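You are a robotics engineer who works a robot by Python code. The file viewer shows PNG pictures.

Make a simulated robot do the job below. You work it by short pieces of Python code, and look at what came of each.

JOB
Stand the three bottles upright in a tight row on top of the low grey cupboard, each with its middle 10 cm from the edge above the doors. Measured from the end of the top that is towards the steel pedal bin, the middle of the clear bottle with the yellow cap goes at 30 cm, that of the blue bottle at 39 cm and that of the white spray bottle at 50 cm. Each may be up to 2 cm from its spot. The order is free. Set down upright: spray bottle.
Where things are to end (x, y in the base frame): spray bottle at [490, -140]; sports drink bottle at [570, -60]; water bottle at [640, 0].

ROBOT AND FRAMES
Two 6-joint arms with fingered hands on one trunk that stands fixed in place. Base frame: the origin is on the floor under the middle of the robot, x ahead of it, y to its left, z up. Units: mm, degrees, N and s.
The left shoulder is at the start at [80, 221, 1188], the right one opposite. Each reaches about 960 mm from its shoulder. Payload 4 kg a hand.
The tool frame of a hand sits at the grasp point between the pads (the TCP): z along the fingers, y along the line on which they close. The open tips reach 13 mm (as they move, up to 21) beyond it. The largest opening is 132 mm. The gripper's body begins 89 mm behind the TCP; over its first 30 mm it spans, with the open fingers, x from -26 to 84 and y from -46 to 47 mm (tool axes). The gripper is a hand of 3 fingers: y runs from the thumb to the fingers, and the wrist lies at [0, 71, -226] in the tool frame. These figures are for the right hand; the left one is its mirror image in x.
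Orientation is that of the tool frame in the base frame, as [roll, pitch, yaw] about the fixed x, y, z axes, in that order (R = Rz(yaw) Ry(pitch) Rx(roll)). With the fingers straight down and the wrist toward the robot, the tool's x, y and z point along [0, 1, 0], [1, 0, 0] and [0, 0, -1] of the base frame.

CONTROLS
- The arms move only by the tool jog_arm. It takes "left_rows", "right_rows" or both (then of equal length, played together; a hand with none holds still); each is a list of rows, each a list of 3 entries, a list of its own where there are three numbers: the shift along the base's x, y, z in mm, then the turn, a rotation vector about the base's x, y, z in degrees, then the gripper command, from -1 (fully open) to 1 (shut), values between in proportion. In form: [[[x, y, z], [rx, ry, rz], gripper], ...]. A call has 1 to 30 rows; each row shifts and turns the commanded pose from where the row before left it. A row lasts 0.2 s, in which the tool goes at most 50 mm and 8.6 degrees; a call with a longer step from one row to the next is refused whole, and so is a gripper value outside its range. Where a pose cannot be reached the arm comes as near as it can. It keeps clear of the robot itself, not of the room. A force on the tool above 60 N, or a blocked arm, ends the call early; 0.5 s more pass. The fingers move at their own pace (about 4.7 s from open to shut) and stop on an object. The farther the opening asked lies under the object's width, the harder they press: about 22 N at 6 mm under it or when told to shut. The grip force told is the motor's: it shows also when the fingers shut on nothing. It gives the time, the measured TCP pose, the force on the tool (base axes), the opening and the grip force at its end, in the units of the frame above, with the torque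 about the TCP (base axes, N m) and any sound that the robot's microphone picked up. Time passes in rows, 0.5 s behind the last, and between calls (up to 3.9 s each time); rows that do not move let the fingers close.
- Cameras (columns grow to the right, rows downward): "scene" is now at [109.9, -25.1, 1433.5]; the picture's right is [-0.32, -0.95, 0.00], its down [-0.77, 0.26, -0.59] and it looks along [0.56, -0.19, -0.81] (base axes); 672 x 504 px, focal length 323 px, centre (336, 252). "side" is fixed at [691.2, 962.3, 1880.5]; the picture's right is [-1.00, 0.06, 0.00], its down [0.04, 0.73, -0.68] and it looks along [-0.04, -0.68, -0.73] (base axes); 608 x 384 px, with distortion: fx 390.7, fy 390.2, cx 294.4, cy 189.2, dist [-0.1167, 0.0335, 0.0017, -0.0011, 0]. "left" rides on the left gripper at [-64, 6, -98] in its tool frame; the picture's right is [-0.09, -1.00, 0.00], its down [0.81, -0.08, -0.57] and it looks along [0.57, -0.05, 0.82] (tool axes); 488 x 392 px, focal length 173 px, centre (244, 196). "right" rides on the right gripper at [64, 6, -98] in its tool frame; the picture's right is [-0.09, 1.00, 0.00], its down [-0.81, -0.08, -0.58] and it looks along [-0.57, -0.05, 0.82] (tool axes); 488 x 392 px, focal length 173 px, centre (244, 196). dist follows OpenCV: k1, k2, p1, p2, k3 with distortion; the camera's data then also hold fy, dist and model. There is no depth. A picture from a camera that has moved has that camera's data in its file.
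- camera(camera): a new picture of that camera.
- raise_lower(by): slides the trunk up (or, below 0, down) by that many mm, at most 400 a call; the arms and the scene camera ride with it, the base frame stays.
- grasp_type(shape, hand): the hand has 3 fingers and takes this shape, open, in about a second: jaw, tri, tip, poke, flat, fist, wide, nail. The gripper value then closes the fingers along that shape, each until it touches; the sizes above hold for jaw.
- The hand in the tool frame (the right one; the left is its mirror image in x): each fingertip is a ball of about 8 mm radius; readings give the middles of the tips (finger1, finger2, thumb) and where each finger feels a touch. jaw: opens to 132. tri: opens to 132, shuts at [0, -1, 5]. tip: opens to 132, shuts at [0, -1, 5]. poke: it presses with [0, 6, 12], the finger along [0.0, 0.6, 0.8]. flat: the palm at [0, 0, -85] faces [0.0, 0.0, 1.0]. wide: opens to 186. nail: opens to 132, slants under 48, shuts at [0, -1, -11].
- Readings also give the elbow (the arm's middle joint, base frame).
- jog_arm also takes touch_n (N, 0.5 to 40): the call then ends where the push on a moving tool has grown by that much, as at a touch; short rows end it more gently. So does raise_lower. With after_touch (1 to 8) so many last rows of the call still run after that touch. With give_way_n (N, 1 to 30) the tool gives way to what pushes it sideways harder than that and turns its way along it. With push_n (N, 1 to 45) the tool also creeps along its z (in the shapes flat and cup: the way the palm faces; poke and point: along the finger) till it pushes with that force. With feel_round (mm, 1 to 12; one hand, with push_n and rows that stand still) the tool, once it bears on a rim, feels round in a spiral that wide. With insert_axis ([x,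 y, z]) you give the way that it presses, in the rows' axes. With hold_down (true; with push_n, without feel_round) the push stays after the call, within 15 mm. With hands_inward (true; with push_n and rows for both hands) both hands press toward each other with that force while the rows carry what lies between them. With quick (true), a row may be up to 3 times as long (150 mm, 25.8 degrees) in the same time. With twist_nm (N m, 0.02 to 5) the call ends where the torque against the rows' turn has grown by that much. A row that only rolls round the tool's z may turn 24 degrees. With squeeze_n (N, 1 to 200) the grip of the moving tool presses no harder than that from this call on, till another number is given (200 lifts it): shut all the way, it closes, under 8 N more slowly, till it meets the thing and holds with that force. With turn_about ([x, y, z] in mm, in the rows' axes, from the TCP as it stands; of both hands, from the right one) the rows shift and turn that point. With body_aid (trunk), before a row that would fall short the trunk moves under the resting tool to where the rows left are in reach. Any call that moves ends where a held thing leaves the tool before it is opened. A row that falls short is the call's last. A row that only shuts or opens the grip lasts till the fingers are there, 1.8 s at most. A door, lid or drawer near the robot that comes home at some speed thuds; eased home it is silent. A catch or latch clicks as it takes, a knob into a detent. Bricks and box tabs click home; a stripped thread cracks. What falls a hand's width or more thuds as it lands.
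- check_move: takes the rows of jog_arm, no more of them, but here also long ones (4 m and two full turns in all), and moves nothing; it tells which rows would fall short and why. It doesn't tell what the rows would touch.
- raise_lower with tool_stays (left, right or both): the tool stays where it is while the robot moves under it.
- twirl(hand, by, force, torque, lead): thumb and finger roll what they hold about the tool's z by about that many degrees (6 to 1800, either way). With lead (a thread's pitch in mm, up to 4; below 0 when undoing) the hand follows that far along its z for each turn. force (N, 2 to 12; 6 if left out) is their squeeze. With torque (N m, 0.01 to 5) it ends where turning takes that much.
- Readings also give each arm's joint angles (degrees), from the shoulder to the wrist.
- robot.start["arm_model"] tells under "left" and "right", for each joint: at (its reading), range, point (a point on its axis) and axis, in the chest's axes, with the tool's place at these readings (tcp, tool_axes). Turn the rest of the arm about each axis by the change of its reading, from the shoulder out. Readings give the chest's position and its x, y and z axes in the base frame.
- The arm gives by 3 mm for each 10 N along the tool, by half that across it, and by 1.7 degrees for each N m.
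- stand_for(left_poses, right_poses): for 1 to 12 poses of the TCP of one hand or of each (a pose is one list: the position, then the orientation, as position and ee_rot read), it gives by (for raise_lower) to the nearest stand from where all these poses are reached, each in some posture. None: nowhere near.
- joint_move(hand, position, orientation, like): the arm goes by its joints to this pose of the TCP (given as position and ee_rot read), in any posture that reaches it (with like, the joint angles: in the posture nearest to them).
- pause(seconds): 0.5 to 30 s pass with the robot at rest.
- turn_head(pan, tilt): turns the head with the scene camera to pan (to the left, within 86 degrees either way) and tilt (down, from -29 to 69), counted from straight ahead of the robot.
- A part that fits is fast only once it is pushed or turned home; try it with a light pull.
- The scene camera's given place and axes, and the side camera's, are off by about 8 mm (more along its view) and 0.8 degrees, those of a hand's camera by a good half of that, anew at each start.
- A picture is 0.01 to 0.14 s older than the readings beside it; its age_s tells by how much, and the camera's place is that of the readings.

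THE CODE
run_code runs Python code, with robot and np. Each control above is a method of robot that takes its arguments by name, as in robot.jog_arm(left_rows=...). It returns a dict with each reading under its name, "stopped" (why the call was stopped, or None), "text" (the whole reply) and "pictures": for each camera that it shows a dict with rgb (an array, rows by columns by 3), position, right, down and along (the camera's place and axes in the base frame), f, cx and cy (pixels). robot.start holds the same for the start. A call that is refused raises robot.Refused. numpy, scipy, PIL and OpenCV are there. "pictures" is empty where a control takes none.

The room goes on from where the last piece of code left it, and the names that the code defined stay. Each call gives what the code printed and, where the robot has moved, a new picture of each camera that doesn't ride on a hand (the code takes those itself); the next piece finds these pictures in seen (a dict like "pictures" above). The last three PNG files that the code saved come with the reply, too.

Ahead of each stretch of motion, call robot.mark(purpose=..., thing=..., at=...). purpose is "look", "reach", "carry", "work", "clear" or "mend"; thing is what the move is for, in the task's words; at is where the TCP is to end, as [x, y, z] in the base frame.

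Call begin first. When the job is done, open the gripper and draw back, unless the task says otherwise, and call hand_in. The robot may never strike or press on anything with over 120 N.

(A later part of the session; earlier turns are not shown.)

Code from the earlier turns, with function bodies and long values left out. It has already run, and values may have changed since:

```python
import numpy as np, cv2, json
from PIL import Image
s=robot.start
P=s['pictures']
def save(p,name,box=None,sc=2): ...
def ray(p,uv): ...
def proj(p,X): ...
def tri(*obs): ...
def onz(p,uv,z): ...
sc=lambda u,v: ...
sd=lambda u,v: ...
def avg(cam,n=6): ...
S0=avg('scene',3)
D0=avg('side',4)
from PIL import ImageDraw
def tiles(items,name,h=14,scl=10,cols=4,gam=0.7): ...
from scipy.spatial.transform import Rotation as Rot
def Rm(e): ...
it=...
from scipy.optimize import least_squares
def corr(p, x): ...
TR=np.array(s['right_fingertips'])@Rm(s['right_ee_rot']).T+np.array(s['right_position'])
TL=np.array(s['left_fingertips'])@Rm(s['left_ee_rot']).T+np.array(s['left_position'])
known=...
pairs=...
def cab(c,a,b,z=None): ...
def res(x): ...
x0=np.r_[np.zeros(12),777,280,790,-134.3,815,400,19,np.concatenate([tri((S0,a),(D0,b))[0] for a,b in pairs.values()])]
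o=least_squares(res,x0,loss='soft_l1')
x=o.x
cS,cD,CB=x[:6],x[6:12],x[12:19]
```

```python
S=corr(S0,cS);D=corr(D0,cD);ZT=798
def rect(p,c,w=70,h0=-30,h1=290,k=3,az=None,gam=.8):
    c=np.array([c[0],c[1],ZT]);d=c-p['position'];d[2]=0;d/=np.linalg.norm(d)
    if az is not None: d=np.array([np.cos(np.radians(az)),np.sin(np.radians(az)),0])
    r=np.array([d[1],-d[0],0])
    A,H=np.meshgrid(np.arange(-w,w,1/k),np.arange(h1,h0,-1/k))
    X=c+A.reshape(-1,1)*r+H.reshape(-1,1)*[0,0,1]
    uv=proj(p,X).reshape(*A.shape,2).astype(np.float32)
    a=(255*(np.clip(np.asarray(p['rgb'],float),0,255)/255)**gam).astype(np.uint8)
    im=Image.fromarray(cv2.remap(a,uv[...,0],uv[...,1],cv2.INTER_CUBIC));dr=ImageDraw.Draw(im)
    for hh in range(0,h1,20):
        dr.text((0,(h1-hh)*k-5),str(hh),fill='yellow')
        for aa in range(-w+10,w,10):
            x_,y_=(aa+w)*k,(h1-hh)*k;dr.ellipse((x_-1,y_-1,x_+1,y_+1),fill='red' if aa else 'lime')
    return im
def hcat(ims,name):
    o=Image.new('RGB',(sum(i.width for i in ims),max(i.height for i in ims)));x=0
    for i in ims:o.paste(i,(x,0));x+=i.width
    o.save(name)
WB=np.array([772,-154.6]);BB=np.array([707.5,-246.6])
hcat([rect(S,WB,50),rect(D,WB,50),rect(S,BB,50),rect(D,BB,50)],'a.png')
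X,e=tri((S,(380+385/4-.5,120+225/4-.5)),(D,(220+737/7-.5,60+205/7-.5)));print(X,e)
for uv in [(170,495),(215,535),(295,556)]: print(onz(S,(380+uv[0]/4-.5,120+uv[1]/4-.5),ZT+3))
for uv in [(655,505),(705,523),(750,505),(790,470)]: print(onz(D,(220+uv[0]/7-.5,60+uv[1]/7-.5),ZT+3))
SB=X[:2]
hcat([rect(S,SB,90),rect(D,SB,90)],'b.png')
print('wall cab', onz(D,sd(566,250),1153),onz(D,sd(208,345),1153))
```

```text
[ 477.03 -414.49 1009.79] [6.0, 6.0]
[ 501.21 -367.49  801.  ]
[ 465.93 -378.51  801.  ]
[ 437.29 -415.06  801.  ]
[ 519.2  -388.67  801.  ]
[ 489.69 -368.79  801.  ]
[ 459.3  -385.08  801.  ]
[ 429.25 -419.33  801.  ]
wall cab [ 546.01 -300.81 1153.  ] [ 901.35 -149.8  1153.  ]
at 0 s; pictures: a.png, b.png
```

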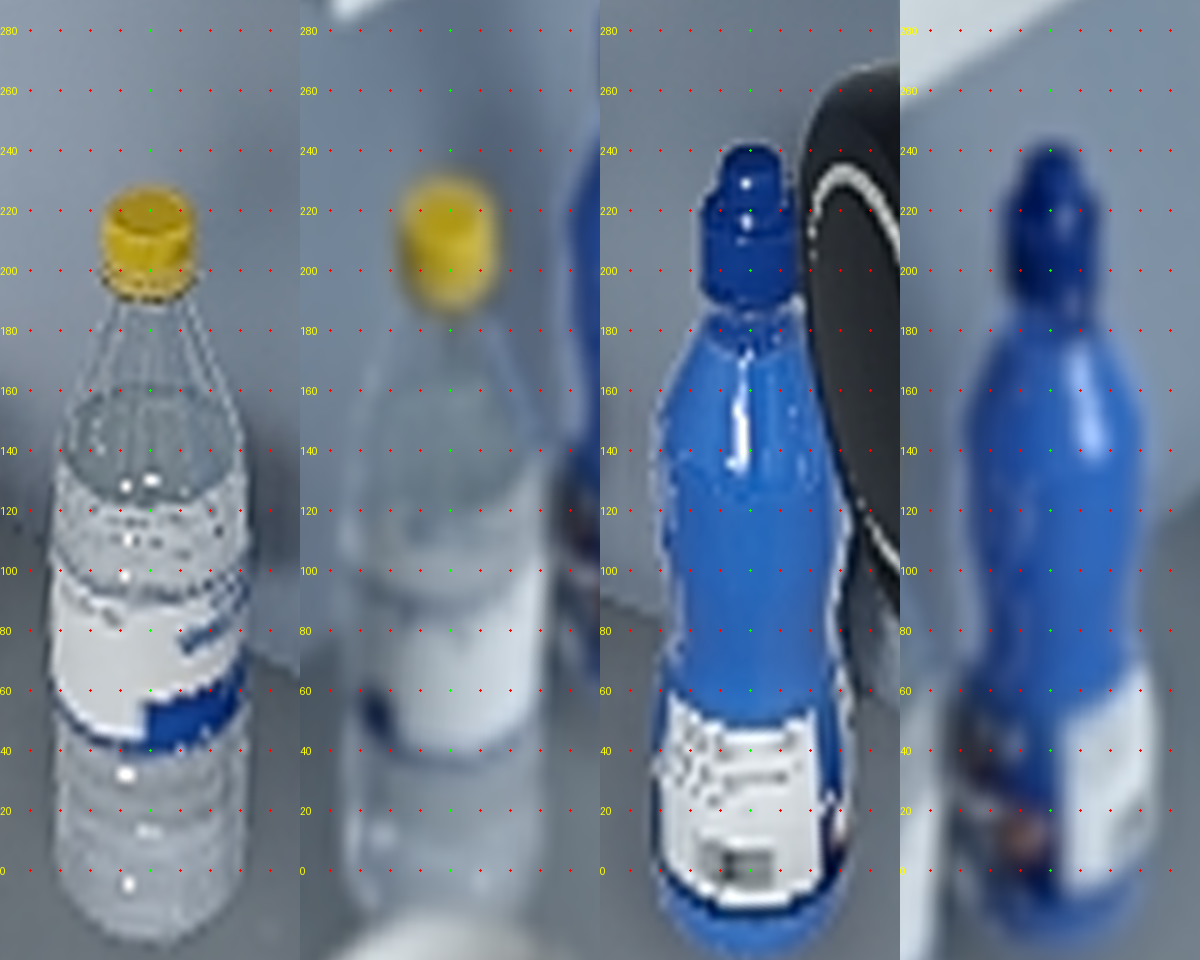

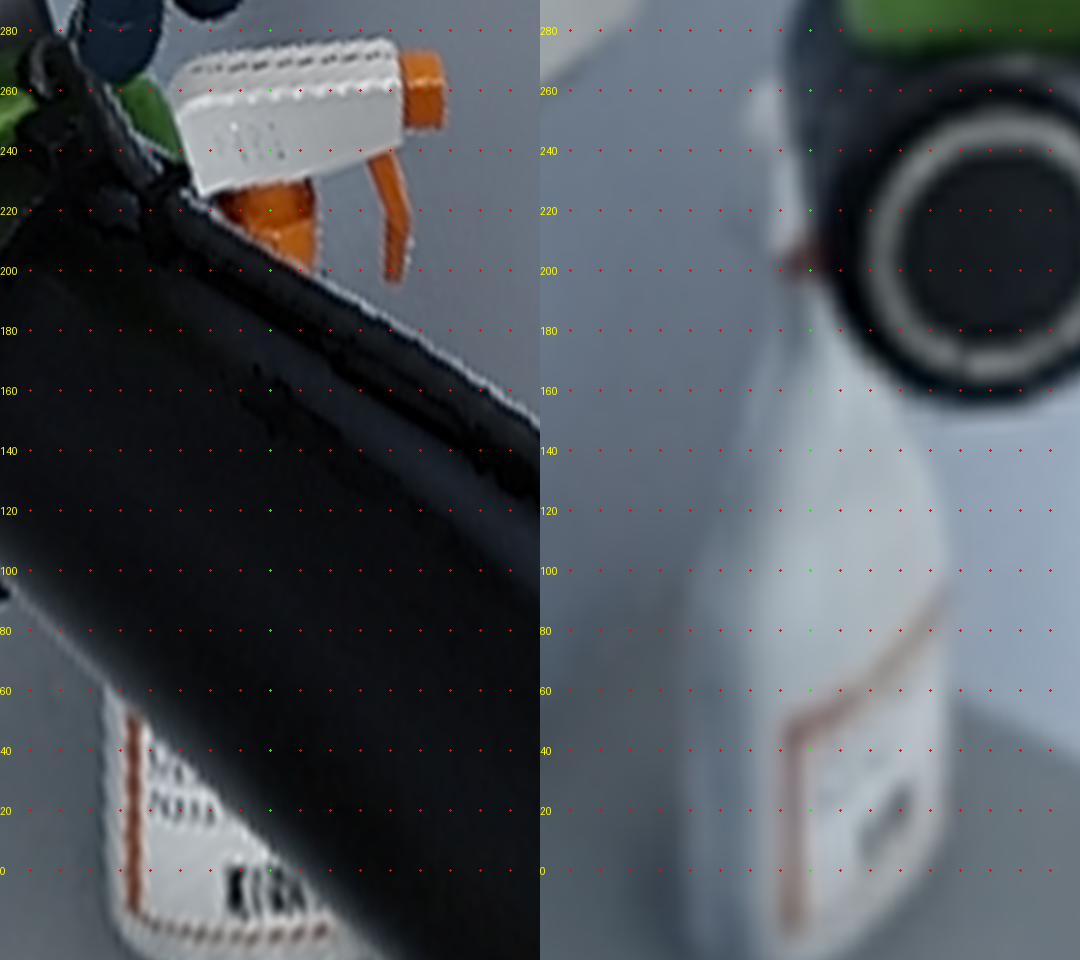

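```python
AM=s['arm_model'];JI=[0,1,3,4,5,6]
CH0=np.array(s['chest position']);CA=np.array(s['chest axes']).T
def fk(q,h='right',dz=0):
    m=AM[h];R=np.eye(3);t=np.zeros(3);pts=[]
    for qi,j in zip(q,JI):
        p=np.array(m['point'][j]);a=np.array(m['axis'][j]);a=a/np.linalg.norm(a)
        pts.append(R@p+t)
        Rj=cv2.Rodrigues(a*np.radians(qi-m['at'][j]))[0]
        t=R@(p-Rj@p)+t;R=R@Rj
    o=CH0+[0,0,dz]
    return o+CA@(R@np.array(m['tcp'])+t),CA@R@np.array(m['tool_axes']).T,np.array(pts)@CA.T+o
def q6(r,h='right'): return np.array(r[h+'_joint angles'])[JI]
for h in('right','left'):
    p,R,_=fk(q6(s,h),h);print(p,Rot.from_matrix(R).as_euler('xyz',degrees=True))
def ik(p,R,q0,h='right',dz=0):
    rg=np.array(AM[h]['range'])[JI]
    def f(q):
        a,B,_=fk(q,h,dz);return np.r_[a-p,300*Rot.from_matrix(B@R.T).as_rotvec()]
    o=least_squares(f,np.clip(q0,rg[:,0]+.1,rg[:,1]-.1),bounds=(rg[:,0],rg[:,1]),max_nfev=60)
    return o.x,np.linalg.norm(o.fun)
def side(az,sl,h='right'):
    a,b=np.radians([az,sl]);z=np.array([np.cos(a)*np.cos(b),np.sin(a)*np.cos(b),-np.sin(b)])
    y=np.array([np.sin(a),-np.cos(a),0])*(1 if h=='right' else -1)
    return np.stack([np.cross(y,z),y,z],1)
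def eul(R): return Rot.from_matrix(R).as_euler('xyz',degrees=True)
def allik(p,R,h='right',dz=0):
    out=[]
    for j5 in(-120,0,120):
        for j6 in(-50,50):
            for j7 in (-90,90):
                q,e=ik(p,R,[0,30,70,j5,j6,j7],h,dz)
                if e<1 and not any(np.abs(q-o).max()<2 for o in out): out.append(q)
    return out
np.set_printoptions(precision=0,suppress=True,linewidth=160)
for dz in (0,150,300):
  for sl in (10,30):
    print('dz',dz,'slant',sl)
    for n,p,az in [('Wp',[772,-155,905],-45),('Wd',[636,2,905],-20),('Bp',[707,-247,900],-30),('Bd',[572,-61,900],0),('Sp',[476,-410,890],-45),('Sd',[494,-139,890],-5)]:
        so=allik(np.array(p),side(az,sl),dz=dz)
        print('  ',n,so,fk(so[0],dz=dz)[2][[2,4]].ravel() if so else '')
```

```text
[ 251.15 -224.56 1242.54] [179.8   -0.03  90.01]
[686.22 443.12 644.91] [152.67  -9.46  92.35]
dz 0 slant 10
   Wp [array([-20.,  23.,  88., -42., -37., 136.]), array([-20.,  23.,  88., 138.,  37., -44.])] [ 251. -160.  857.  565.  -48.  944.]
   Wd [array([-36.,   6., 112., -25., -38., 118.]), array([-36.,   6., 112., 155.,  38., -62.])] [ 143. -175.  819.  403.   12.  944.]
   Bp [array([ -3.,   6., 111.,  12., -35.,  85.])] [ 157. -216.  819.  479. -197.  939.]
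   Bd [array([ -18.,  -11.,  129., -146.,   42., -114.]), array([-18., -11., 129.,  34., -42.,  66.])] [  46. -232.  812.  350. -132.  939.]
   Sp [array([  23.,  -25.,  138., -147.,   36., -114.]), array([ 23., -25., 138.,  33., -36.,  66.])] [ -34. -172.  831.  269. -303.  929.]
   Sd [array([  -9.,  -28.,  140., -136.,   39., -124.]), array([ -9., -28., 140.,  44., -39.,  56.])] [ -61. -244.  838.  267. -190.  929.]
dz 0 slant 30
   Wp [array([-17.,  29.,  92., -20., -56., 129.]), array([-17.,  29.,  92., 160.,  56., -51.])] [ 284. -158.  877.  584.  -67. 1018.]
   Wd [array([-33.,  14., 116.,  -9., -62., 118.])] [ 184. -154.  832.  428.    2. 1018.]
   Bp [array([ -1.,  14., 113.,  13., -61.,  99.])] [ 209. -218.  833.  502. -211. 1013.]
   Bd [array([ -17.,   -1.,  133., -153.,   69.,  -91.]), array([-17.,  -1., 133.,  27., -69.,  89.])] [ 109. -212.  812.  377. -132. 1013.]
   Sp [array([  26.,  -14.,  144., -155.,   66.,  -90.]), array([ 26., -14., 144.,  25., -66.,  90.])] [  29. -196.  815.  288. -322. 1003.]
   Sd [array([  -8.,  -17.,  146., -149.,   68.,  -96.]), array([ -8., -17., 146.,  31., -68.,  84.])] [   6. -231.  818.  293. -192. 1003.]
dz 150 slant 10
   Wp [array([-20.,  22.,  64., 100.,  24.,  -1.])] [ 246. -162. 1004.  565.  -48.  944.]
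   Wd [array([-36.,   3.,  90., -55., -19., 152.]), array([-36.,   3.,  90., 125.,  19., -28.])] [ 124. -189.  964.  403.   11.  944.]
   Bp [array([  -3.,    3.,   89., -144.,   12., -120.]), array([ -3.,   3.,  89.,  36., -12.,  60.])] [ 137. -217.  965.  479. -197.  939.]
   Bd [array([ -18.,  -15.,  107., -114.,   24., -151.]), array([-18., -15., 107.,  66., -24.,  29.])] [  24. -239.  965.  350. -132.  939.]
   Sp [array([  23.,  -26.,  113., -105.,   19., -160.]), array([ 23., -26., 113.,  75., -19.,  20.])] [ -43. -168.  985.  269. -303.  929.]
   Sd [array([  -9.,  -29.,  115.,  -99.,   26., -167.]), array([ -9., -29., 115.,  81., -26.,  13.])] [ -68. -245.  991.  267. -190.  929.]
dz 150 slant 30
   Wp [array([-17.,  23.,  75., -30., -35., 142.]), array([-17.,  23.,  75., 150.,  35., -38.])] [ 255. -167. 1008.  584.  -67. 1018.]
   Wd [array([-33.,   6.,  99., -13., -38., 124.])] [ 141. -181.  968.  428.    2. 1018.]
   Bp [array([  -1.,    7.,   97., -161.,   38.,  -90.]), array([ -1.,   7.,  97.,  19., -38.,  90.])] [ 161. -219.  969.  502. -211. 1013.]
   Bd [array([ -17.,  -10.,  115., -144.,   46., -108.]), array([-17., -10., 115.,  36., -46.,  72.])] [  51. -229.  962.  377. -132. 1013.]
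   Sp [array([  26.,  -23.,  124., -144.,   41., -109.]), array([ 26., -23., 124.,  36., -41.,  71.])] [ -21. -172.  977.  288. -322. 1003.]
   Sd [array([  -8.,  -26.,  125., -137.,   45., -117.]), array([ -8., -26., 125.,  43., -45.,  63.])] [ -47. -238.  983.  293. -192. 1003.]
dz 300 slant 10
   Wp [] 
   Wd [array([ -36.,   11.,   54., -138.,  -23., -121.]), array([-36.,  11.,  54.,  42.,  23.,  59.])] [ 165. -159. 1126.  403.   11.  944.]
   Bp [array([ -3.,  12.,  51., -20.,  20., 115.]), array([ -3.,  12.,  51., 160., -20., -65.])] [ 192. -214. 1128.  479. -197.  939.]
   Bd [array([-18.,  -8.,  74., -57.,  27., 147.]), array([-18.,  -8.,  74., 123., -27., -33.])] [  66. -225. 1111.  350. -132.  939.]
   Sp [array([ 23., -18.,  81., -46.,  26., 137.]), array([ 23., -18.,  81., 134., -26., -43.])] [   5. -189. 1119.  269. -303.  929.]
   Sd [array([ -9., -20.,  82., -56.,  32., 144.]), array([ -9., -20.,  82., 124., -32., -36.])] [ -14. -236. 1122.  267. -190.  929.]
dz 300 slant 30
   Wp [array([ -17.,   31.,   35.,  -89.,  -16., -154.]), array([-17.,  31.,  35.,  91.,  16.,  26.])] [ 297. -154. 1187.  584.  -67. 1018.]
   Wd [array([-33.,   7.,  72., -34., -14., 147.]), array([-33.,   7.,  72., 146.,  14., -33.])] [ 151. -175. 1120.  428.    2. 1018.]
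   Bp [array([  -1.,    9.,   68., -132.,   16., -122.]), array([ -1.,   9.,  68.,  48., -16.,  58.])] [ 177. -218. 1123.  502. -211. 1013.]
   Bd [array([ -17.,   -9.,   88., -119.,   29., -139.]), array([-17.,  -9.,  88.,  61., -29.,  41.])] [  61. -226. 1111.  377. -132. 1013.]
   Sp [array([  26.,  -20.,   96., -114.,   25., -144.]), array([ 26., -20.,  96.,  66., -25.,  36.])] [  -3. -181. 1122.  288. -322. 1003.]
   Sd [array([  -8.,  -22.,   97., -110.,   31., -150.]), array([ -8., -22.,  97.,  70., -31.,  30.])] [ -26. -235. 1125.  293. -192. 1003.]
at 0 s; pictures: none, as the robot has not moved
```

```python
U=np.array([-1,-1,0])/2**.5;N=np.array([1,-1,0])/2**.5
def onn(p,uv,n):
    o,d=ray(p,uv);return o+d*(n-o@N)/(d@N)
print('knob',onn(D,sd(543,95),600),onn(D,sd(564,101),578))
def boxd(X,lo,hi):
    L=np.stack([X@U,X@N,X[:,2]],1);d=np.maximum(np.array(lo)-L,L-np.array(hi))
    return np.linalg.norm(np.maximum(d,0),axis=1)+np.minimum(d.max(1),0)
def cyld(X,c,r,z1):
    d=np.stack([np.linalg.norm(X[:,:2]-c,axis=1)-r,X[:,2]-z1],1)
    return np.linalg.norm(np.maximum(d,0),axis=1)+np.minimum(d.max(1),0)
a0=cab(CB,0,0)@U;n0=cab(CB,0,0)@N
def handsph(op=132):
    w=op/2+8
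    L=[[0,0,-115,48],[0,25,-172,42],[64,6,-98,28],[40,6,-110,15]]
    for x_,sg in((12,1),(-12,1),(0,-1)):
        L+=[[x_,sg*w,10,10],[x_,sg*w,-12,11],[x_,sg*(w-3),-38,14],[x_,sg*(w+30)/2,-65,14]]
    return np.array(L,float)
def spheres(q,dz,op=132):
    p,R,J=fk(q,dz=dz);H=handsph(op)
    X=np.vstack([J[2],J[2]*.66+J[4]*.34,J[2]*.33+J[4]*.67,J[4],H[:,:3]@R.T+p]);r=np.r_[80,60,50,68,H[:,3]]
    return X,r,p,R,J
OB={'cupn':((758,21),46,912),'cupf':((920,13),46,912),'water':(WB,34,1020),'blue':(BB,34,1037),'spray':((470,-416),62,1070)}
def clear(q,dz,op=132,skip=()):
    X,r,p,R,J=spheres(q,dz,op)
    d={'wcab':(boxd(X,[-530,598,1150],[-170,760,1700])-r).min(),'top':(boxd(X,[a0,n0-20,0],[a0+802,n0+400,ZT])-r).min(),'wall':(748-X@N-r).min(),'head':(np.linalg.norm(X-[40,0,1430+dz],axis=1)-120-r).min()}
    for k,(c,rr,z1) in OB.items():
        if k not in skip: d[k]=(cyld(X,np.array(c),rr,z1)-r).min()
    return d,p,R
from math import comb
def bez(C,t):
    C=np.array(C,float);n=len(C)-1;t=np.atleast_1d(t)
    return sum(comb(n,i)*(t**i*(1-t)**(n-i))[:,None]*C[i] for i in range(n+1))
DZ=100;SL=20
PRE=np.array([684,-88,918.]);RPRE=side(-45,SL)
qs=q6(s);qe,e=ik(PRE,RPRE,[-20,20,80,-30,-35,140],dz=DZ);print(qe,e,clear(qe,DZ,104)[0])
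def evalp(x,n=24):
    C=[qs,qs+(qe-qs)/3+x[:6],qs+2*(qe-qs)/3+x[6:],qe];Q=bez(C,np.linspace(0,1,n+1))
    o=[clear(q,DZ,104) for q in Q];Pp=np.array([a[1] for a in o]);RR=Rot.from_matrix([a[2] for a in o])
    dp=np.linalg.norm(np.diff(Pp,axis=0),axis=1);da=np.degrees((RR[1:]*RR[:-1].inv()).magnitude())
    return Q,o,Pp,dp,da
rg=np.array(AM['right']['range'])[JI]
def cost(x):
    Q,o,Pp,dp,da=evalp(x,16);c=16*np.sum((dp/40)**2+(da/8.6)**2)+16*np.sum((np.diff(Q,axis=0)/18)**2)
    for i,(d,_,_) in enumerate(o):
        for k,v in d.items():
            m={'wcab':75,'head':60,'top':60}.get(k,50);m=min(m,o[-1][0][k]+10*(16-i),o[0][0][k]+15*i)
            c+=max(0,m-v)**2
    c+=np.sum(np.maximum(0,Q-(rg[:,1]-4))**2+np.maximum(0,rg[:,0]+4-Q)**2)*20+np.sum(np.maximum(0,Q[:,2]-135)**2)*10
    return c
from scipy.optimize import minimize
def show(x):
    Q,o,Pp,dp,da=evalp(x);print(dp.sum(),da.sum())
    for q,(d,p,R) in list(zip(Q,o))[::2]: print(q,p,(R[:,2]*100),{k:int(v) for k,v in d.items() if v<120})
show(np.zeros(12))
oo=minimize(cost,np.zeros(12),method='L-BFGS-B',options=dict(maxiter=40,eps=1e-3));XO=oo.x;show(XO)
```

```text
knob [ 575. -273. 1334.] [ 557. -261. 1333.]
[-30.  14.  93. -47. -46. 150.] 4.865719875017833e-13 {'wcab': np.float64(156.65984316633492), 'top': np.float64(77.8436922659726), 'wall': np.float64(178.61234844261628), 'head': np.float64(435.3826677144225), 'cupn': np.float64(15.682214737224069), 'cupf': np.float64(142.00017715646524), 'water': np.float64(65.53328292313486), 'blue': np.float64(76.6144862933286), 'spray': np.float64(239.175315861137)}
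1272.0269566849474 282.47419957803027
[  1.  79. 130.   1. 111.  -0.] [ 251. -225. 1343.] [   0.    0. -100.] {'wcab': 36}
[ -2.  73. 127.  -3.  98.  12.] [ 215. -224. 1367.] [-38. -11. -92.] {'wcab': 51}
[ -4.  68. 124.  -7.  85.  25.] [ 198. -221. 1415.] [-70. -21. -68.] {'wcab': 69, 'head': 112, 'spray': 116}
[ -7.  63. 121. -11.  72.  37.] [ 211. -213. 1476.] [-90. -31. -31.] {'wcab': 89, 'head': 101, 'spray': 114}
[ -9.  57. 118. -15.  59.  50.] [ 260. -200. 1536.] [-91. -39.  13.] {'wcab': 82}
[-12.  52. 115. -19.  46.  62.] [ 344. -179. 1575.] [-73. -44.  52.] {'wcab': 80}
[-14.  46. 111. -23.  33.  75.] [ 450. -151. 1578.] [-39. -46.  80.] {'wcab': 83}
[-17.  41. 108. -27.  20.  87.] [ 561. -120. 1536.] [  2. -45.  89.] {'wcab': 65}
[-20.  36. 105. -31.   7. 100.] [ 659.  -90. 1450.] [ 42. -44.  80.] {'wcab': 18}
[-22.  30. 102. -35.  -6. 112.] [ 727.  -68. 1329.] [ 71. -44.  55.] {'wcab': -10, 'top': 106}
[-25.  25.  99. -39. -20. 125.] [ 754.  -59. 1188.] [ 85. -48.  22.] {'wcab': -16, 'top': 92}
[-27.  20.  96. -43. -33. 138.] [ 738.  -66. 1045.] [ 82. -56. -10.] {'wcab': 91, 'top': 82, 'cupn': 113, 'water': 26, 'blue': 81}
[-30.  14.  93. -47. -46. 150.] [684. -88. 918.] [ 66. -66. -34.] {'top': 77, 'cupn': 15, 'water': 65, 'blue': 76}
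658.594017450475 265.0467676895781
[  1.  79. 130.   1. 111.  -0.] [ 251. -225. 1343.] [   0.    0. -100.] {'wcab': 36}
[-14.  63. 121.   9. 111.  15.] [ 295. -218. 1324.] [-35. -33. -88.] {}
[-23.  48. 114.  15. 108.  28.] [ 337. -205. 1292.] [-45. -67. -59.] {}
[-29.  33. 110.  19. 102.  39.] [ 371. -198. 1257.] [-39. -89. -24.] {}
[-30.  21. 109.  22.  94.  49.] [ 402. -199. 1225.] [-23. -97.   8.] {'top': 88}
[-29.  10. 108.  23.  83.  58.] [ 432. -202. 1199.] [ -2. -94.  35.] {'wcab': 105, 'top': 74}
[-27.   1. 109.  21.  71.  66.] [ 467. -199. 1174.] [ 22. -83.  52.] {'wcab': 83, 'top': 73, 'spray': 117}
[-24.  -5. 110.  17.  56.  75.] [ 507. -186. 1144.] [ 46. -68.  58.] {'wcab': 74, 'top': 84, 'spray': 115}
[-21.  -8. 110.  10.  39.  86.] [ 554. -164. 1101.] [ 69. -51.  51.] {'wcab': 82, 'top': 78, 'blue': 110}
[-19.  -8. 109.   0.  20.  98.] [ 602. -138. 1040.] [ 87. -38.  32.] {'wcab': 114, 'top': 71, 'blue': 75}
[-19.  -5. 106. -13.  -0. 112.] [ 644. -119.  970.] [ 94. -35.   5.] {'top': 75, 'cupn': 96, 'water': 87, 'blue': 55}
[-23.   3. 101. -28. -22. 129.] [ 675. -110.  916.] [ 86. -46. -21.] {'top': 69, 'cupn': 39, 'water': 65, 'blue': 48}
[-30.  14.  93. -47. -46. 150.] [684. -88. 918.] [ 66. -66. -34.] {'top': 77, 'cupn': 15, 'water': 65, 'blue': 76}
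at 0 s; pictures: none, as the robot has not moved
```

```python
CH0=np.array(s['chest position'])+[4.5,0,-1]
AZW=-30
def hd(az): return np.array([np.cos(np.radians(az)),np.sin(np.radians(az)),0])
PRE=np.r_[WB,ZT+112]-105*hd(AZW);RPRE=side(AZW,SL)
qe,e=ik(PRE,RPRE,[-20,20,80,-30,-35,140],dz=DZ);print(PRE,qe,e)
oo=minimize(cost,XO,method='L-BFGS-B',options=dict(maxiter=40,eps=1e-3));XO=oo.x;show(XO)
def brief(r,h='right'):
    print('t',r['t'],'stopped',r['stopped'])
    for l in r['text'].split('\n'):
        if not l.startswith('left_') and not l.startswith('t:') and not l.startswith('head') and not l.startswith('trunk'): print('  ',l)
robot.mark(purpose='reach',thing='clear water bottle with the yellow cap',at=[772,-155,903])
r=robot.raise_lower(by=100);brief(r)
```

```text
[ 681. -102.  910.] [-23.   6. 102. -20. -35. 123.] 1.8399804004706438e-12
635.2977882373519 250.88697214619918
[  1.  79. 130.   1. 111.  -0.] [ 256. -225. 1342.] [   0.    0. -100.] {'wcab': 33}
[-13.  65. 124.   9. 111.  13.] [ 290. -222. 1322.] [-27. -30. -92.] {'wcab': 116}
[-23.  51. 119.  17. 108.  25.] [ 328. -216. 1295.] [-37. -61. -70.] {}
[-28.  38. 115.  23. 103.  35.] [ 364. -211. 1265.] [-34. -84. -42.] {}
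[-31.  26. 112.  27.  96.  44.] [ 399. -210. 1235.] [-22. -97. -13.] {'top': 99}
[-30.  15. 111.  30.  87.  51.] [ 434. -213. 1204.] [ -5. -99.  14.] {'wcab': 102, 'top': 77}
[-29.   6. 109.  30.  76.  59.] [ 471. -214. 1173.] [ 15. -93.  34.] {'wcab': 79, 'top': 69, 'spray': 110}
[-26.  -1. 109.  28.  62.  66.] [ 511. -207. 1137.] [ 38. -81.  44.] {'wcab': 76, 'top': 72, 'spray': 99}
[-23.  -6. 108.  24.  47.  74.] [ 553. -190. 1094.] [ 61. -66.  44.] {'wcab': 74, 'top': 78, 'blue': 109, 'spray': 115}
[-20.  -8. 107.  18.  29.  84.] [ 594. -162. 1040.] [ 81. -49.  32.] {'wcab': 96, 'top': 61, 'blue': 76}
[-19.  -7. 106.   8.  10.  94.] [ 632. -132.  979.] [ 92. -37.  11.] {'top': 61, 'water': 89, 'blue': 58}
[-20.  -2. 105.  -4. -12. 107.] [ 662. -111.  927.] [ 93. -34. -14.] {'top': 74, 'cupn': 52, 'water': 79, 'blue': 50}
[-23.   6. 102. -20. -35. 123.] [ 681. -102.  910.] [ 81. -47. -34.] {'top': 65, 'cupn': 29, 'water': 65, 'blue': 52}
t 1.9 stopped None
   right_position: [257.6, -223.4, 1342.2]
   right_ee_rot: [-180.0, 0.1, 90.0]
   right_ft_force: [0.5, 0.3, -0.1]
   right_torque: [0.0, 0.01, -0.02]
   right_opening: 131.6
   right_grip_force: 0.1
   right_shape: jaw
   right_fingertips: [[11.8, 73.8, 4.9], [-11.9, 73.9, 4.9], [0.1, -74.9, 3.4]]
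   right_joint angles: [0.8, 78.6, 0.0, 130.4, 0.6, 111.1, -0.4]
   right_elbow: [457.0, -227.3, 1250.1]
   chest position: [4.2, 0.9, 1287.8]
   chest axes: [[1.0, 0.0, -0.0035], [0.0, 1.0, -0.0005], [0.0035, 0.0005, 1.0]]
at 2 s; pictures: scene, side
```

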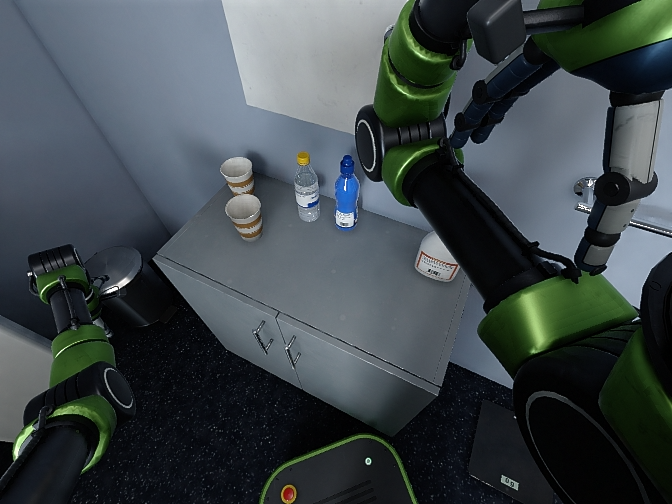

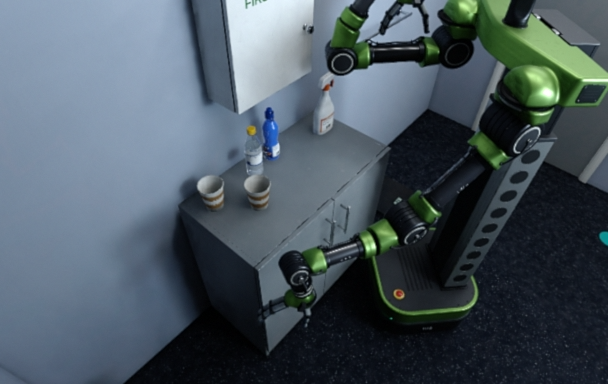

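```python
last=r;S1=corr(seen['scene'],cS);D1=corr(seen['side'],cD)
def gcmd(op): return float(np.clip(1-2*op/132,-1,1))
def cur(): return np.array(last['right_position'],float),Rm(last['right_ee_rot'])
def torows(Ps,Rs,g):
    g=np.broadcast_to(g,len(Ps)-1)
    return [[(Ps[i+1]-Ps[i]).tolist(),np.degrees(Rot.from_matrix(Rs[i+1]@Rs[i].T).as_rotvec()).tolist(),float(g[i])] for i in range(len(Ps)-1)]
C=[q6(last),qs+(qe-qs)/3+XO[:6],qs+2*(qe-qs)/3+XO[6:],qe]
tt=np.linspace(0,1,301);F=[fk(q,dz=DZ) for q in bez(C,tt)]
RR=Rot.from_matrix([f[1] for f in F]);cum=np.r_[0,np.cumsum(np.degrees((RR[1:]*RR[:-1].inv()).magnitude()))]
def unfold(angs):
    ts=np.interp(angs,cum,tt);Q=bez(C,ts);F=[fk(q,dz=DZ) for q in Q];p0,R0_=cur()
    Ps=[f[0]+(p0-F[0][0])*(1-t) for f,t in zip(F,ts)];Rs=[Rot.from_matrix(f[1]).as_matrix() for f in F];Rs[0]=R0_
    return Ps,Rs,Q
Ps,Rs,Q=unfold(np.linspace(0,cum[-1],31))
print(robot.check_move(right_rows=torows(Ps,Rs,gcmd(98)))['text'])
Ps,Rs,Q=unfold(np.linspace(0,cum[-1],21))
for p,az in [([772,-155,903],-30),([700,-110,925],-25),([636,2,903],-20),([570,20,903],-15),([610,-210,903],-20),([707,-247,900],-20),([572,-61,900],8),([420,-320,890],-40),([476,-410,890],-45),([494,-139,890],-5)]:
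    Ps.append(np.array(p,float));Rs.append(side(az,SL))
print(robot.check_move(right_rows=torows(Ps,Rs,gcmd(98))))
```

```text
every row is in reach
right fingertips at the last pose, as now bent (base frame): [[649.0, -172.0, 920.0], [641.0, -167.0, 898.0], [719.0, -40.0, 909.0]]
{'stopped': None, 'text': "right hand would fall short: row 29, 30 (row 29: the arm would meet the robot's body; short by 98.0 mm and 4.0 degrees; another posture of the arm reaches the last pose; with body_aid the robot looks for a place from which the rows are in reach)\nright fingertips at the last pose, as now bent (base frame): [[493.0, -215.0, 900.0], [485.0, -214.0, 877.0], [501.0, -66.0, 889.0]]", 'right hand would fall short': "row 29, 30 (row 29: the arm would meet the robot's body; short by 98.0 mm and 4.0 degrees; another posture of the arm reaches the last pose; with body_aid the robot looks for a place from which the rows are in reach)", 'right fingertips at the last pose, as now bent (base frame)': [[493.0, -215.0, 900.0], [485.0, -214.0, 877.0], [501.0, -66.0, 889.0]], 'pictures': {}}
at 2 s; pictures: scene, side
```

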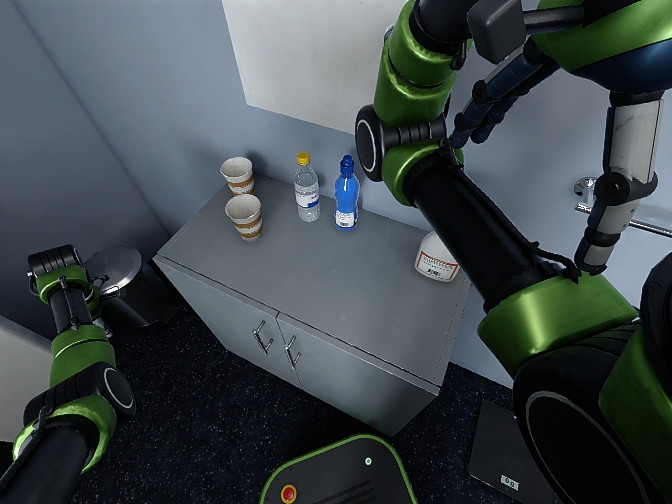

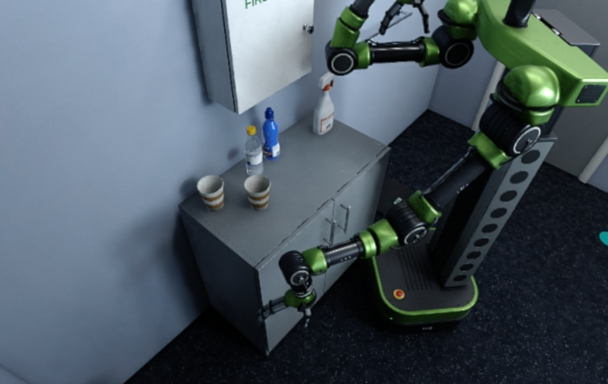

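```python
def top(p,c,z,w=90,k=4,gam=.8):
    A,B=np.meshgrid(np.arange(-w,w,1/k),np.arange(w,-w,-1/k))
    X=np.r_[c[0],c[1],z]+A.reshape(-1,1)*U+B.reshape(-1,1)*N
    uv=proj(p,X).reshape(*A.shape,2).astype(np.float32)
    a=(255*(np.clip(np.asarray(p['rgb'],float),0,255)/255)**gam).astype(np.uint8)
    im=Image.fromarray(cv2.remap(a,uv[...,0],uv[...,1],cv2.INTER_CUBIC));dr=ImageDraw.Draw(im)
    for bb in range(-w+10,w,10):
        for aa in range(-w+10,w,10):
            x_,y_=(aa+w)*k,(w-bb)*k;dr.ellipse((x_-1,y_-1,x_+1,y_+1),fill='red' if aa and bb else 'lime')
    return im
SB=np.array([476,-410.])
hcat([top(S1,SB,ZT+3,80),top(D1,SB,ZT+3,80)],'a.png')
hcat([rect(S1,SB,80,az=-45),rect(D1,SB,80),rect(D1,SB,80,az=-45)],'b.png')
def chk(extra):
    Ps,Rs,Q=unfold(np.linspace(0,cum[-1],21))
    for p,az,sl in extra: Ps.append(np.array(p,float));Rs.append(side(az,sl))
    return robot.check_move(right_rows=torows(Ps,Rs,-1))['text'].split('\n')[0][:150]
for sl in (20,30,40):
  for az in (-30,-45,-60):
    g=np.r_[SB,890];pre=g-60*hd(az)+[0,0,40]
    q,e=ik(g,side(az,sl),[20,-20,120,40,-40,70],dz=DZ);q2,e=ik(pre,side(az,sl),q,dz=DZ)
    print(sl,az,q,fk(q,dz=DZ)[2][2],chk([([560,-330,900],az,sl),(g,az,sl),(pre,az,sl)]),q2,fk(q2,dz=DZ)[2][2])
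    print('   ',robot.stand_for(right_poses=[np.r_[g,eul(side(az,sl))].tolist(),np.r_[pre,eul(side(az,sl))].tolist()])['text'])
```

```text
20 -30 [ 40. -24. 127.  63. -58.  39.] [  -6. -146.  928.] right hand would fall short: row 22, 23 (row 22: the arm would meet the robot's body; short by 4.0 mm and 0.0 degrees; no clear posture reaches the la [ 43. -33. 139.  63. -63.  40.] [ -42. -102.  951.]
    by: None
20 -45 [ 25. -26. 128.  39. -35.  64.] [ -35. -166.  933.] right hand would fall short: row 22, 23 (row 22: the arm would meet the robot's body; short by 34.0 mm and 0.0 degrees; no clear posture reaches the l [ 17. -35. 140.  26. -33.  78.] [ -91. -166.  957.]
    by: None
20 -60 [ 10. -23. 126. -16. -29. 119.] [ -28. -201.  927.] every row is in reach [ -3. -28. 136. -34. -39. 136.] [ -58. -229.  937.]
    by: 0.0
30 -30 [ 39. -20. 130.  53. -67.  56.] [  12. -163.  921.] right hand would fall short: row 23 (row 23: the arm would meet the robot's body; short by 42.0 mm and 0.0 degrees; no clear posture reaches the last  [ 42. -28. 142.  54. -72.  57.] [ -24. -124.  938.]
    by: None
30 -45 [ 26. -22. 132.  32. -49.  78.] [ -13. -173.  925.] right hand would fall short: row 23 (row 23: the arm would meet the robot's body; short by 64.0 mm and 0.0 degrees; no clear posture reaches the last  [ 20. -30. 144.  23. -49.  87.] [ -65. -167.  944.]
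    by: None
30 -60 [ 13. -20. 130.  -4. -43. 114.] [  -8. -199.  921.] every row is in reach [  1. -25. 140. -18. -50. 128.] [ -38. -219.  929.]
    by: 0.0
40 -30 [ 38. -15. 132.  48. -78.  69.] [  38. -185.  914.] every row is in reach [ 41. -22. 144.  48. -83.  72.] [   5. -153.  924.]
    by: 0.0
40 -45 [ 28. -17. 134.  30. -63.  88.] [  18. -186.  917.] right hand would fall short: row 23 (row 23: the arm would meet the robot's body; short by 12.0 mm and 0.0 degrees; no clear posture reaches the last  [ 23. -24. 146.  24. -66.  95.] [ -26. -175.  929.]
    by: None
40 -60 [ 17. -16. 133.   5. -56. 113.] [  20. -201.  915.] every row is in reach [  6. -20. 143.  -6. -63. 124.] [  -8. -211.  921.]
    by: 0.0
at 2 s; pictures: scene, side, a.png, b.png
```

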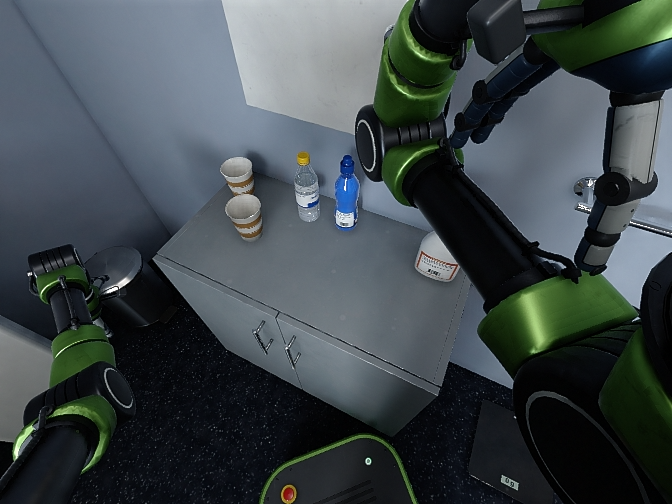

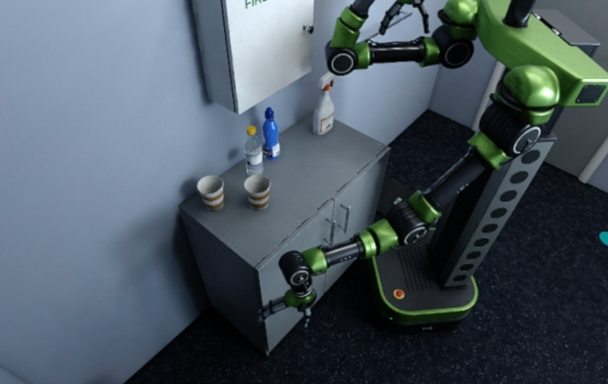

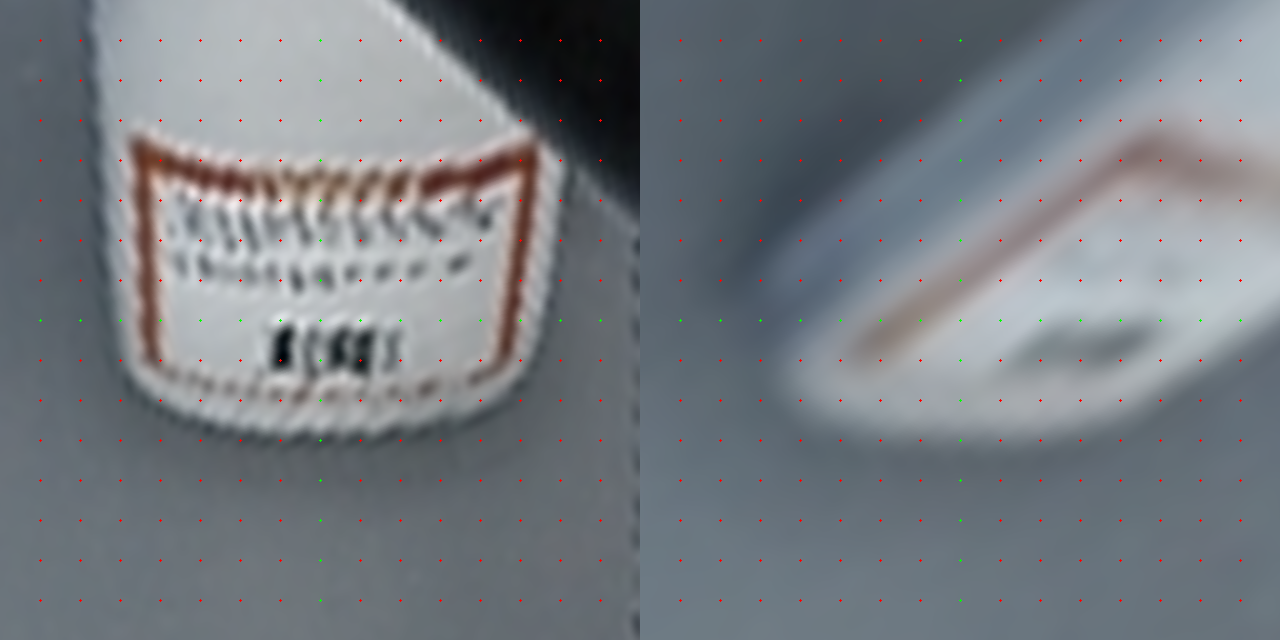

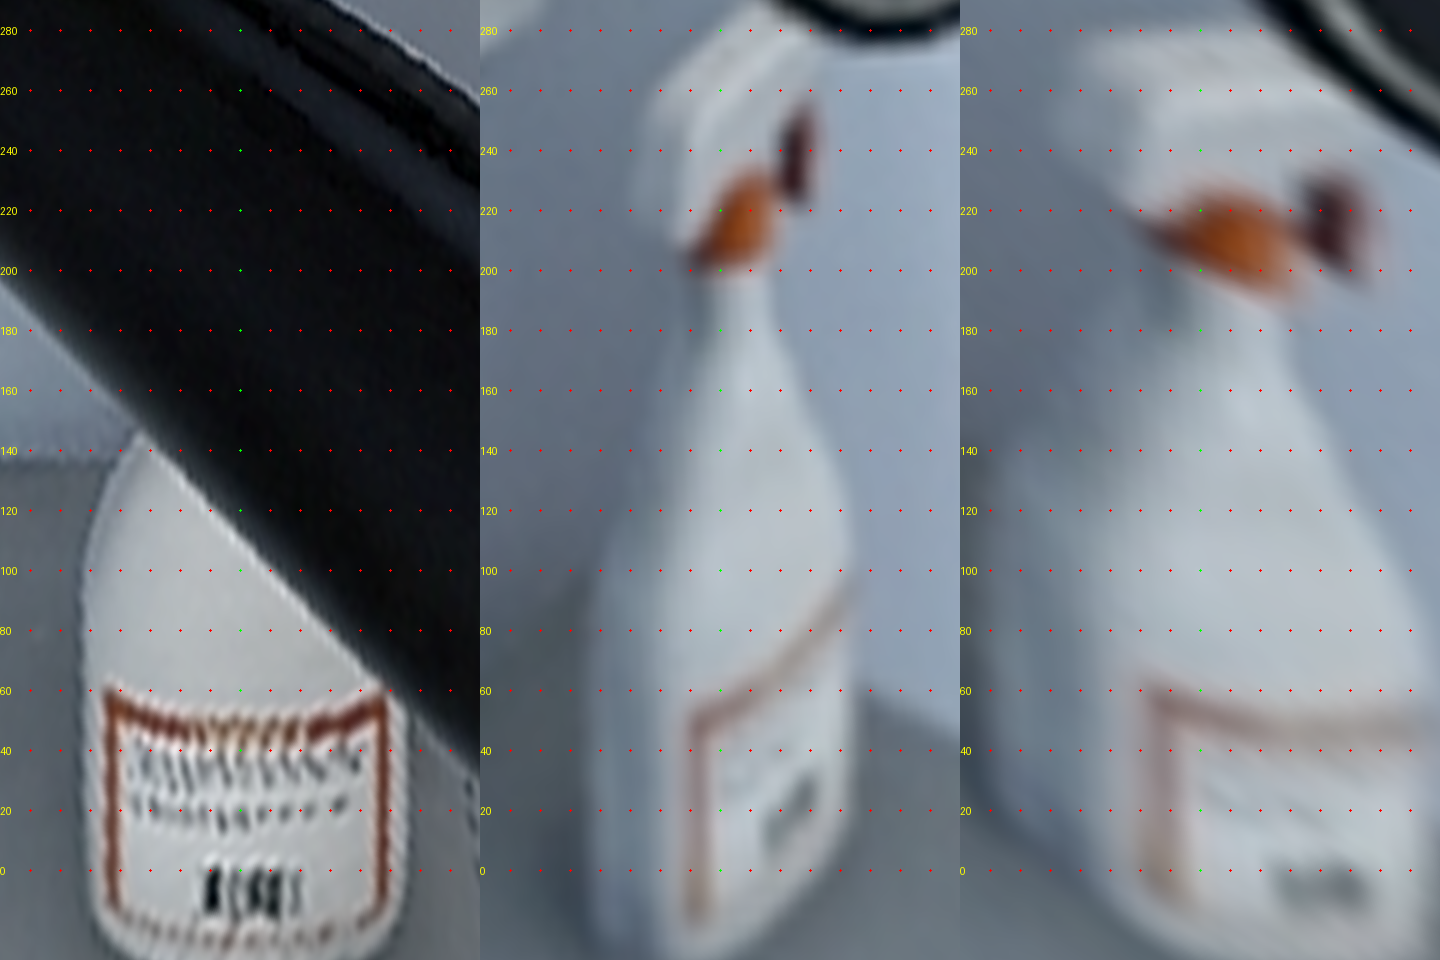

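```python
SB=np.array([474.6,-411.4])
for sl,az,h,az2 in [(20,-52,90,-10),(20,-55,90,-10),(25,-52,90,-10),(25,-55,90,-10),(10,-105,198,-15),(10,-120,198,-30),(10,-105,198,-90),(20,-105,198,-100),(20,-120,198,-30)]:
    g=np.r_[SB,ZT+h];pre=g-60*hd(az)+[0,0,5];d=np.array([494,-139,ZT+h])
    q,e=ik(g,side(az,sl),[0,-20,120,-20,-40,120],dz=DZ);q2,e2=ik(pre,side(az,sl),q,dz=DZ);q3,e3=ik(d,side(az2,sl),q,dz=DZ)
    print(sl,az,q,q2,q3,int(e+e2+e3),fk(q,dz=DZ)[2][4],chk([([540,-230,ZT+h],az*.7,sl),(pre,az,sl),(g,az,sl),(d,az2,sl),(d-70*hd(az2),az2,sl)]))
```

```text
20 -52 [ 18. -25. 127.  16. -28.  87.] [  7. -33. 133.  -8. -25. 111.] [-15. -29. 129.  34. -31.  69.] 0 [ 288. -288.  965.] right hand would fall short: row 23 (row 23: the arm would meet the robot's body; short by 27.0 mm and 0.0 degrees; another posture of the arm reaches
20 -55 [ 15. -25. 127.   4. -27.  99.] [  3. -32. 132. -23. -27. 126.] [-15. -29. 129.  34. -31.  69.] 0 [ 295. -278.  965.] every row is in reach
25 -52 [ 19. -24. 130.  16. -36.  90.] [  8. -32. 135.  -1. -32. 108.] [-14. -27. 132.  30. -38.  76.] 0 [ 293. -294.  983.] right hand would fall short: row 23 (row 23: the arm would meet the robot's body; short by 33.0 mm and 0.0 degrees; another posture of the arm reaches
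25 -55 [ 16. -23. 129.   7. -35. 100.] [  5. -31. 134. -13. -33. 120.] [-14. -27. 132.  30. -38.  76.] 0 [ 299. -284.  983.] every row is in reach
10 -105 [ -6.   3. 113. -74. -77. 156.] [-14.   7. 109. -78. -84. 158.] [-22. -27. 140.   7. -31.  90.] 0 [ 464. -178. 1035.] every row is in reach
10 -120 [ -5.  12. 102. -81. -88. 161.] [-11.  18.  96. -83. -93. 164.] [-36. -21. 137. -40. -41. 132.] 0 [ 524. -184. 1035.] every row is in reach
10 -105 [ -6.   3. 113. -74. -77. 156.] [-14.   7. 109. -78. -84. 158.] [-42.  14. 100. -84. -94. 163.] 0 [ 464. -178. 1035.] every row is in reach
20 -105 [ -5.   5. 118. -65. -81. 155.] [-13.   9. 114. -70. -87. 158.] [ -39.   20.   98.  -80. -103.  167.] 0 [ 461. -188. 1073.] every row is in reach
20 -120 [ -4.  13. 108. -73. -91. 161.] [-10.  19. 101. -76. -96. 164.] [-33. -18. 141. -27. -53. 126.] 0 [ 519. -192. 1073.] every row is in reach
at 2 s; pictures: scene, side
```

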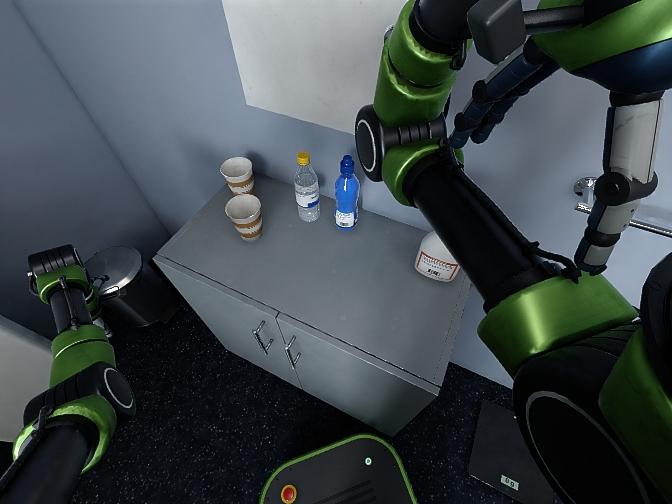

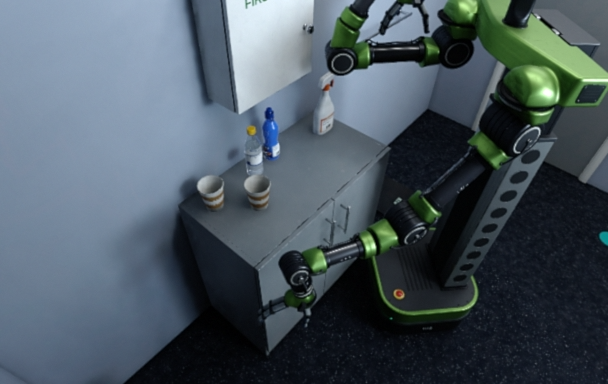

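```python
angs=np.r_[0,np.cumsum([4,7]+[8.5]*26+[7.5,4.5])]
Ps,Rs,Q=unfold(angs);rows=torows(Ps,Rs,np.interp(np.arange(30),[8,24],[-1,gcmd(98)]))
print(Q[-1],Ps[-1],eul(Rs[-1]));c=robot.check_move(right_rows=rows)['text'];print(c)
if c.startswith('every'):
    robot.mark(purpose='reach',thing='clear water bottle with the yellow cap',at=[772,-155,903])
    last=robot.jog_arm(right_rows=rows);brief(last)
    H1=robot.camera(camera='right')['pictures']['right'];save(H1,'a.png',None,2.5);L1=last
```

```text
[-22.   2. 103. -13. -26. 116.] [ 675. -105.  910.] [-167.  -74.  -39.]
every row is in reach
right fingertips at the last pose, as now bent (base frame): [[647.0, -176.0, 916.0], [642.0, -172.0, 893.0], [709.0, -40.0, 914.0]]
t 8.7 stopped None
   right_position: [646.0, -124.5, 957.5]
   right_ee_rot: [-87.4, -72.8, -112.5]
   right_ft_force: [0.2, -0.5, -0.5]
   right_torque: [0.02, -0.01, -0.01]
   right_opening: 97.7
   right_grip_force: 0.1
   right_shape: jaw
   right_fingertips: [[12.3, 56.6, 4.9], [-13.0, 56.6, 5.7], [0.6, -58.5, 3.5]]
   right_joint angles: [-18.5, -5.4, 0.0, 105.8, -6.9, 1.3, 109.8]
   right_elbow: [83.4, -219.4, 914.7]
   right hand out of reach, approached as far as the arm can: row 27 (row 27: the arm can't take that pose from this posture; short by 4.0 mm and 1.0 degrees)
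   right joints allow a turn about the tool's z of: [0.0, 0.0]
   chest position: [2.7, 1.6, 1288.0]
   chest axes: [[1.0, 0.0, -0.0025], [0.0, 1.0, -0.0007], [0.0025, 0.0007, 1.0]]
at 9 s; pictures: scene, side, a.png
```

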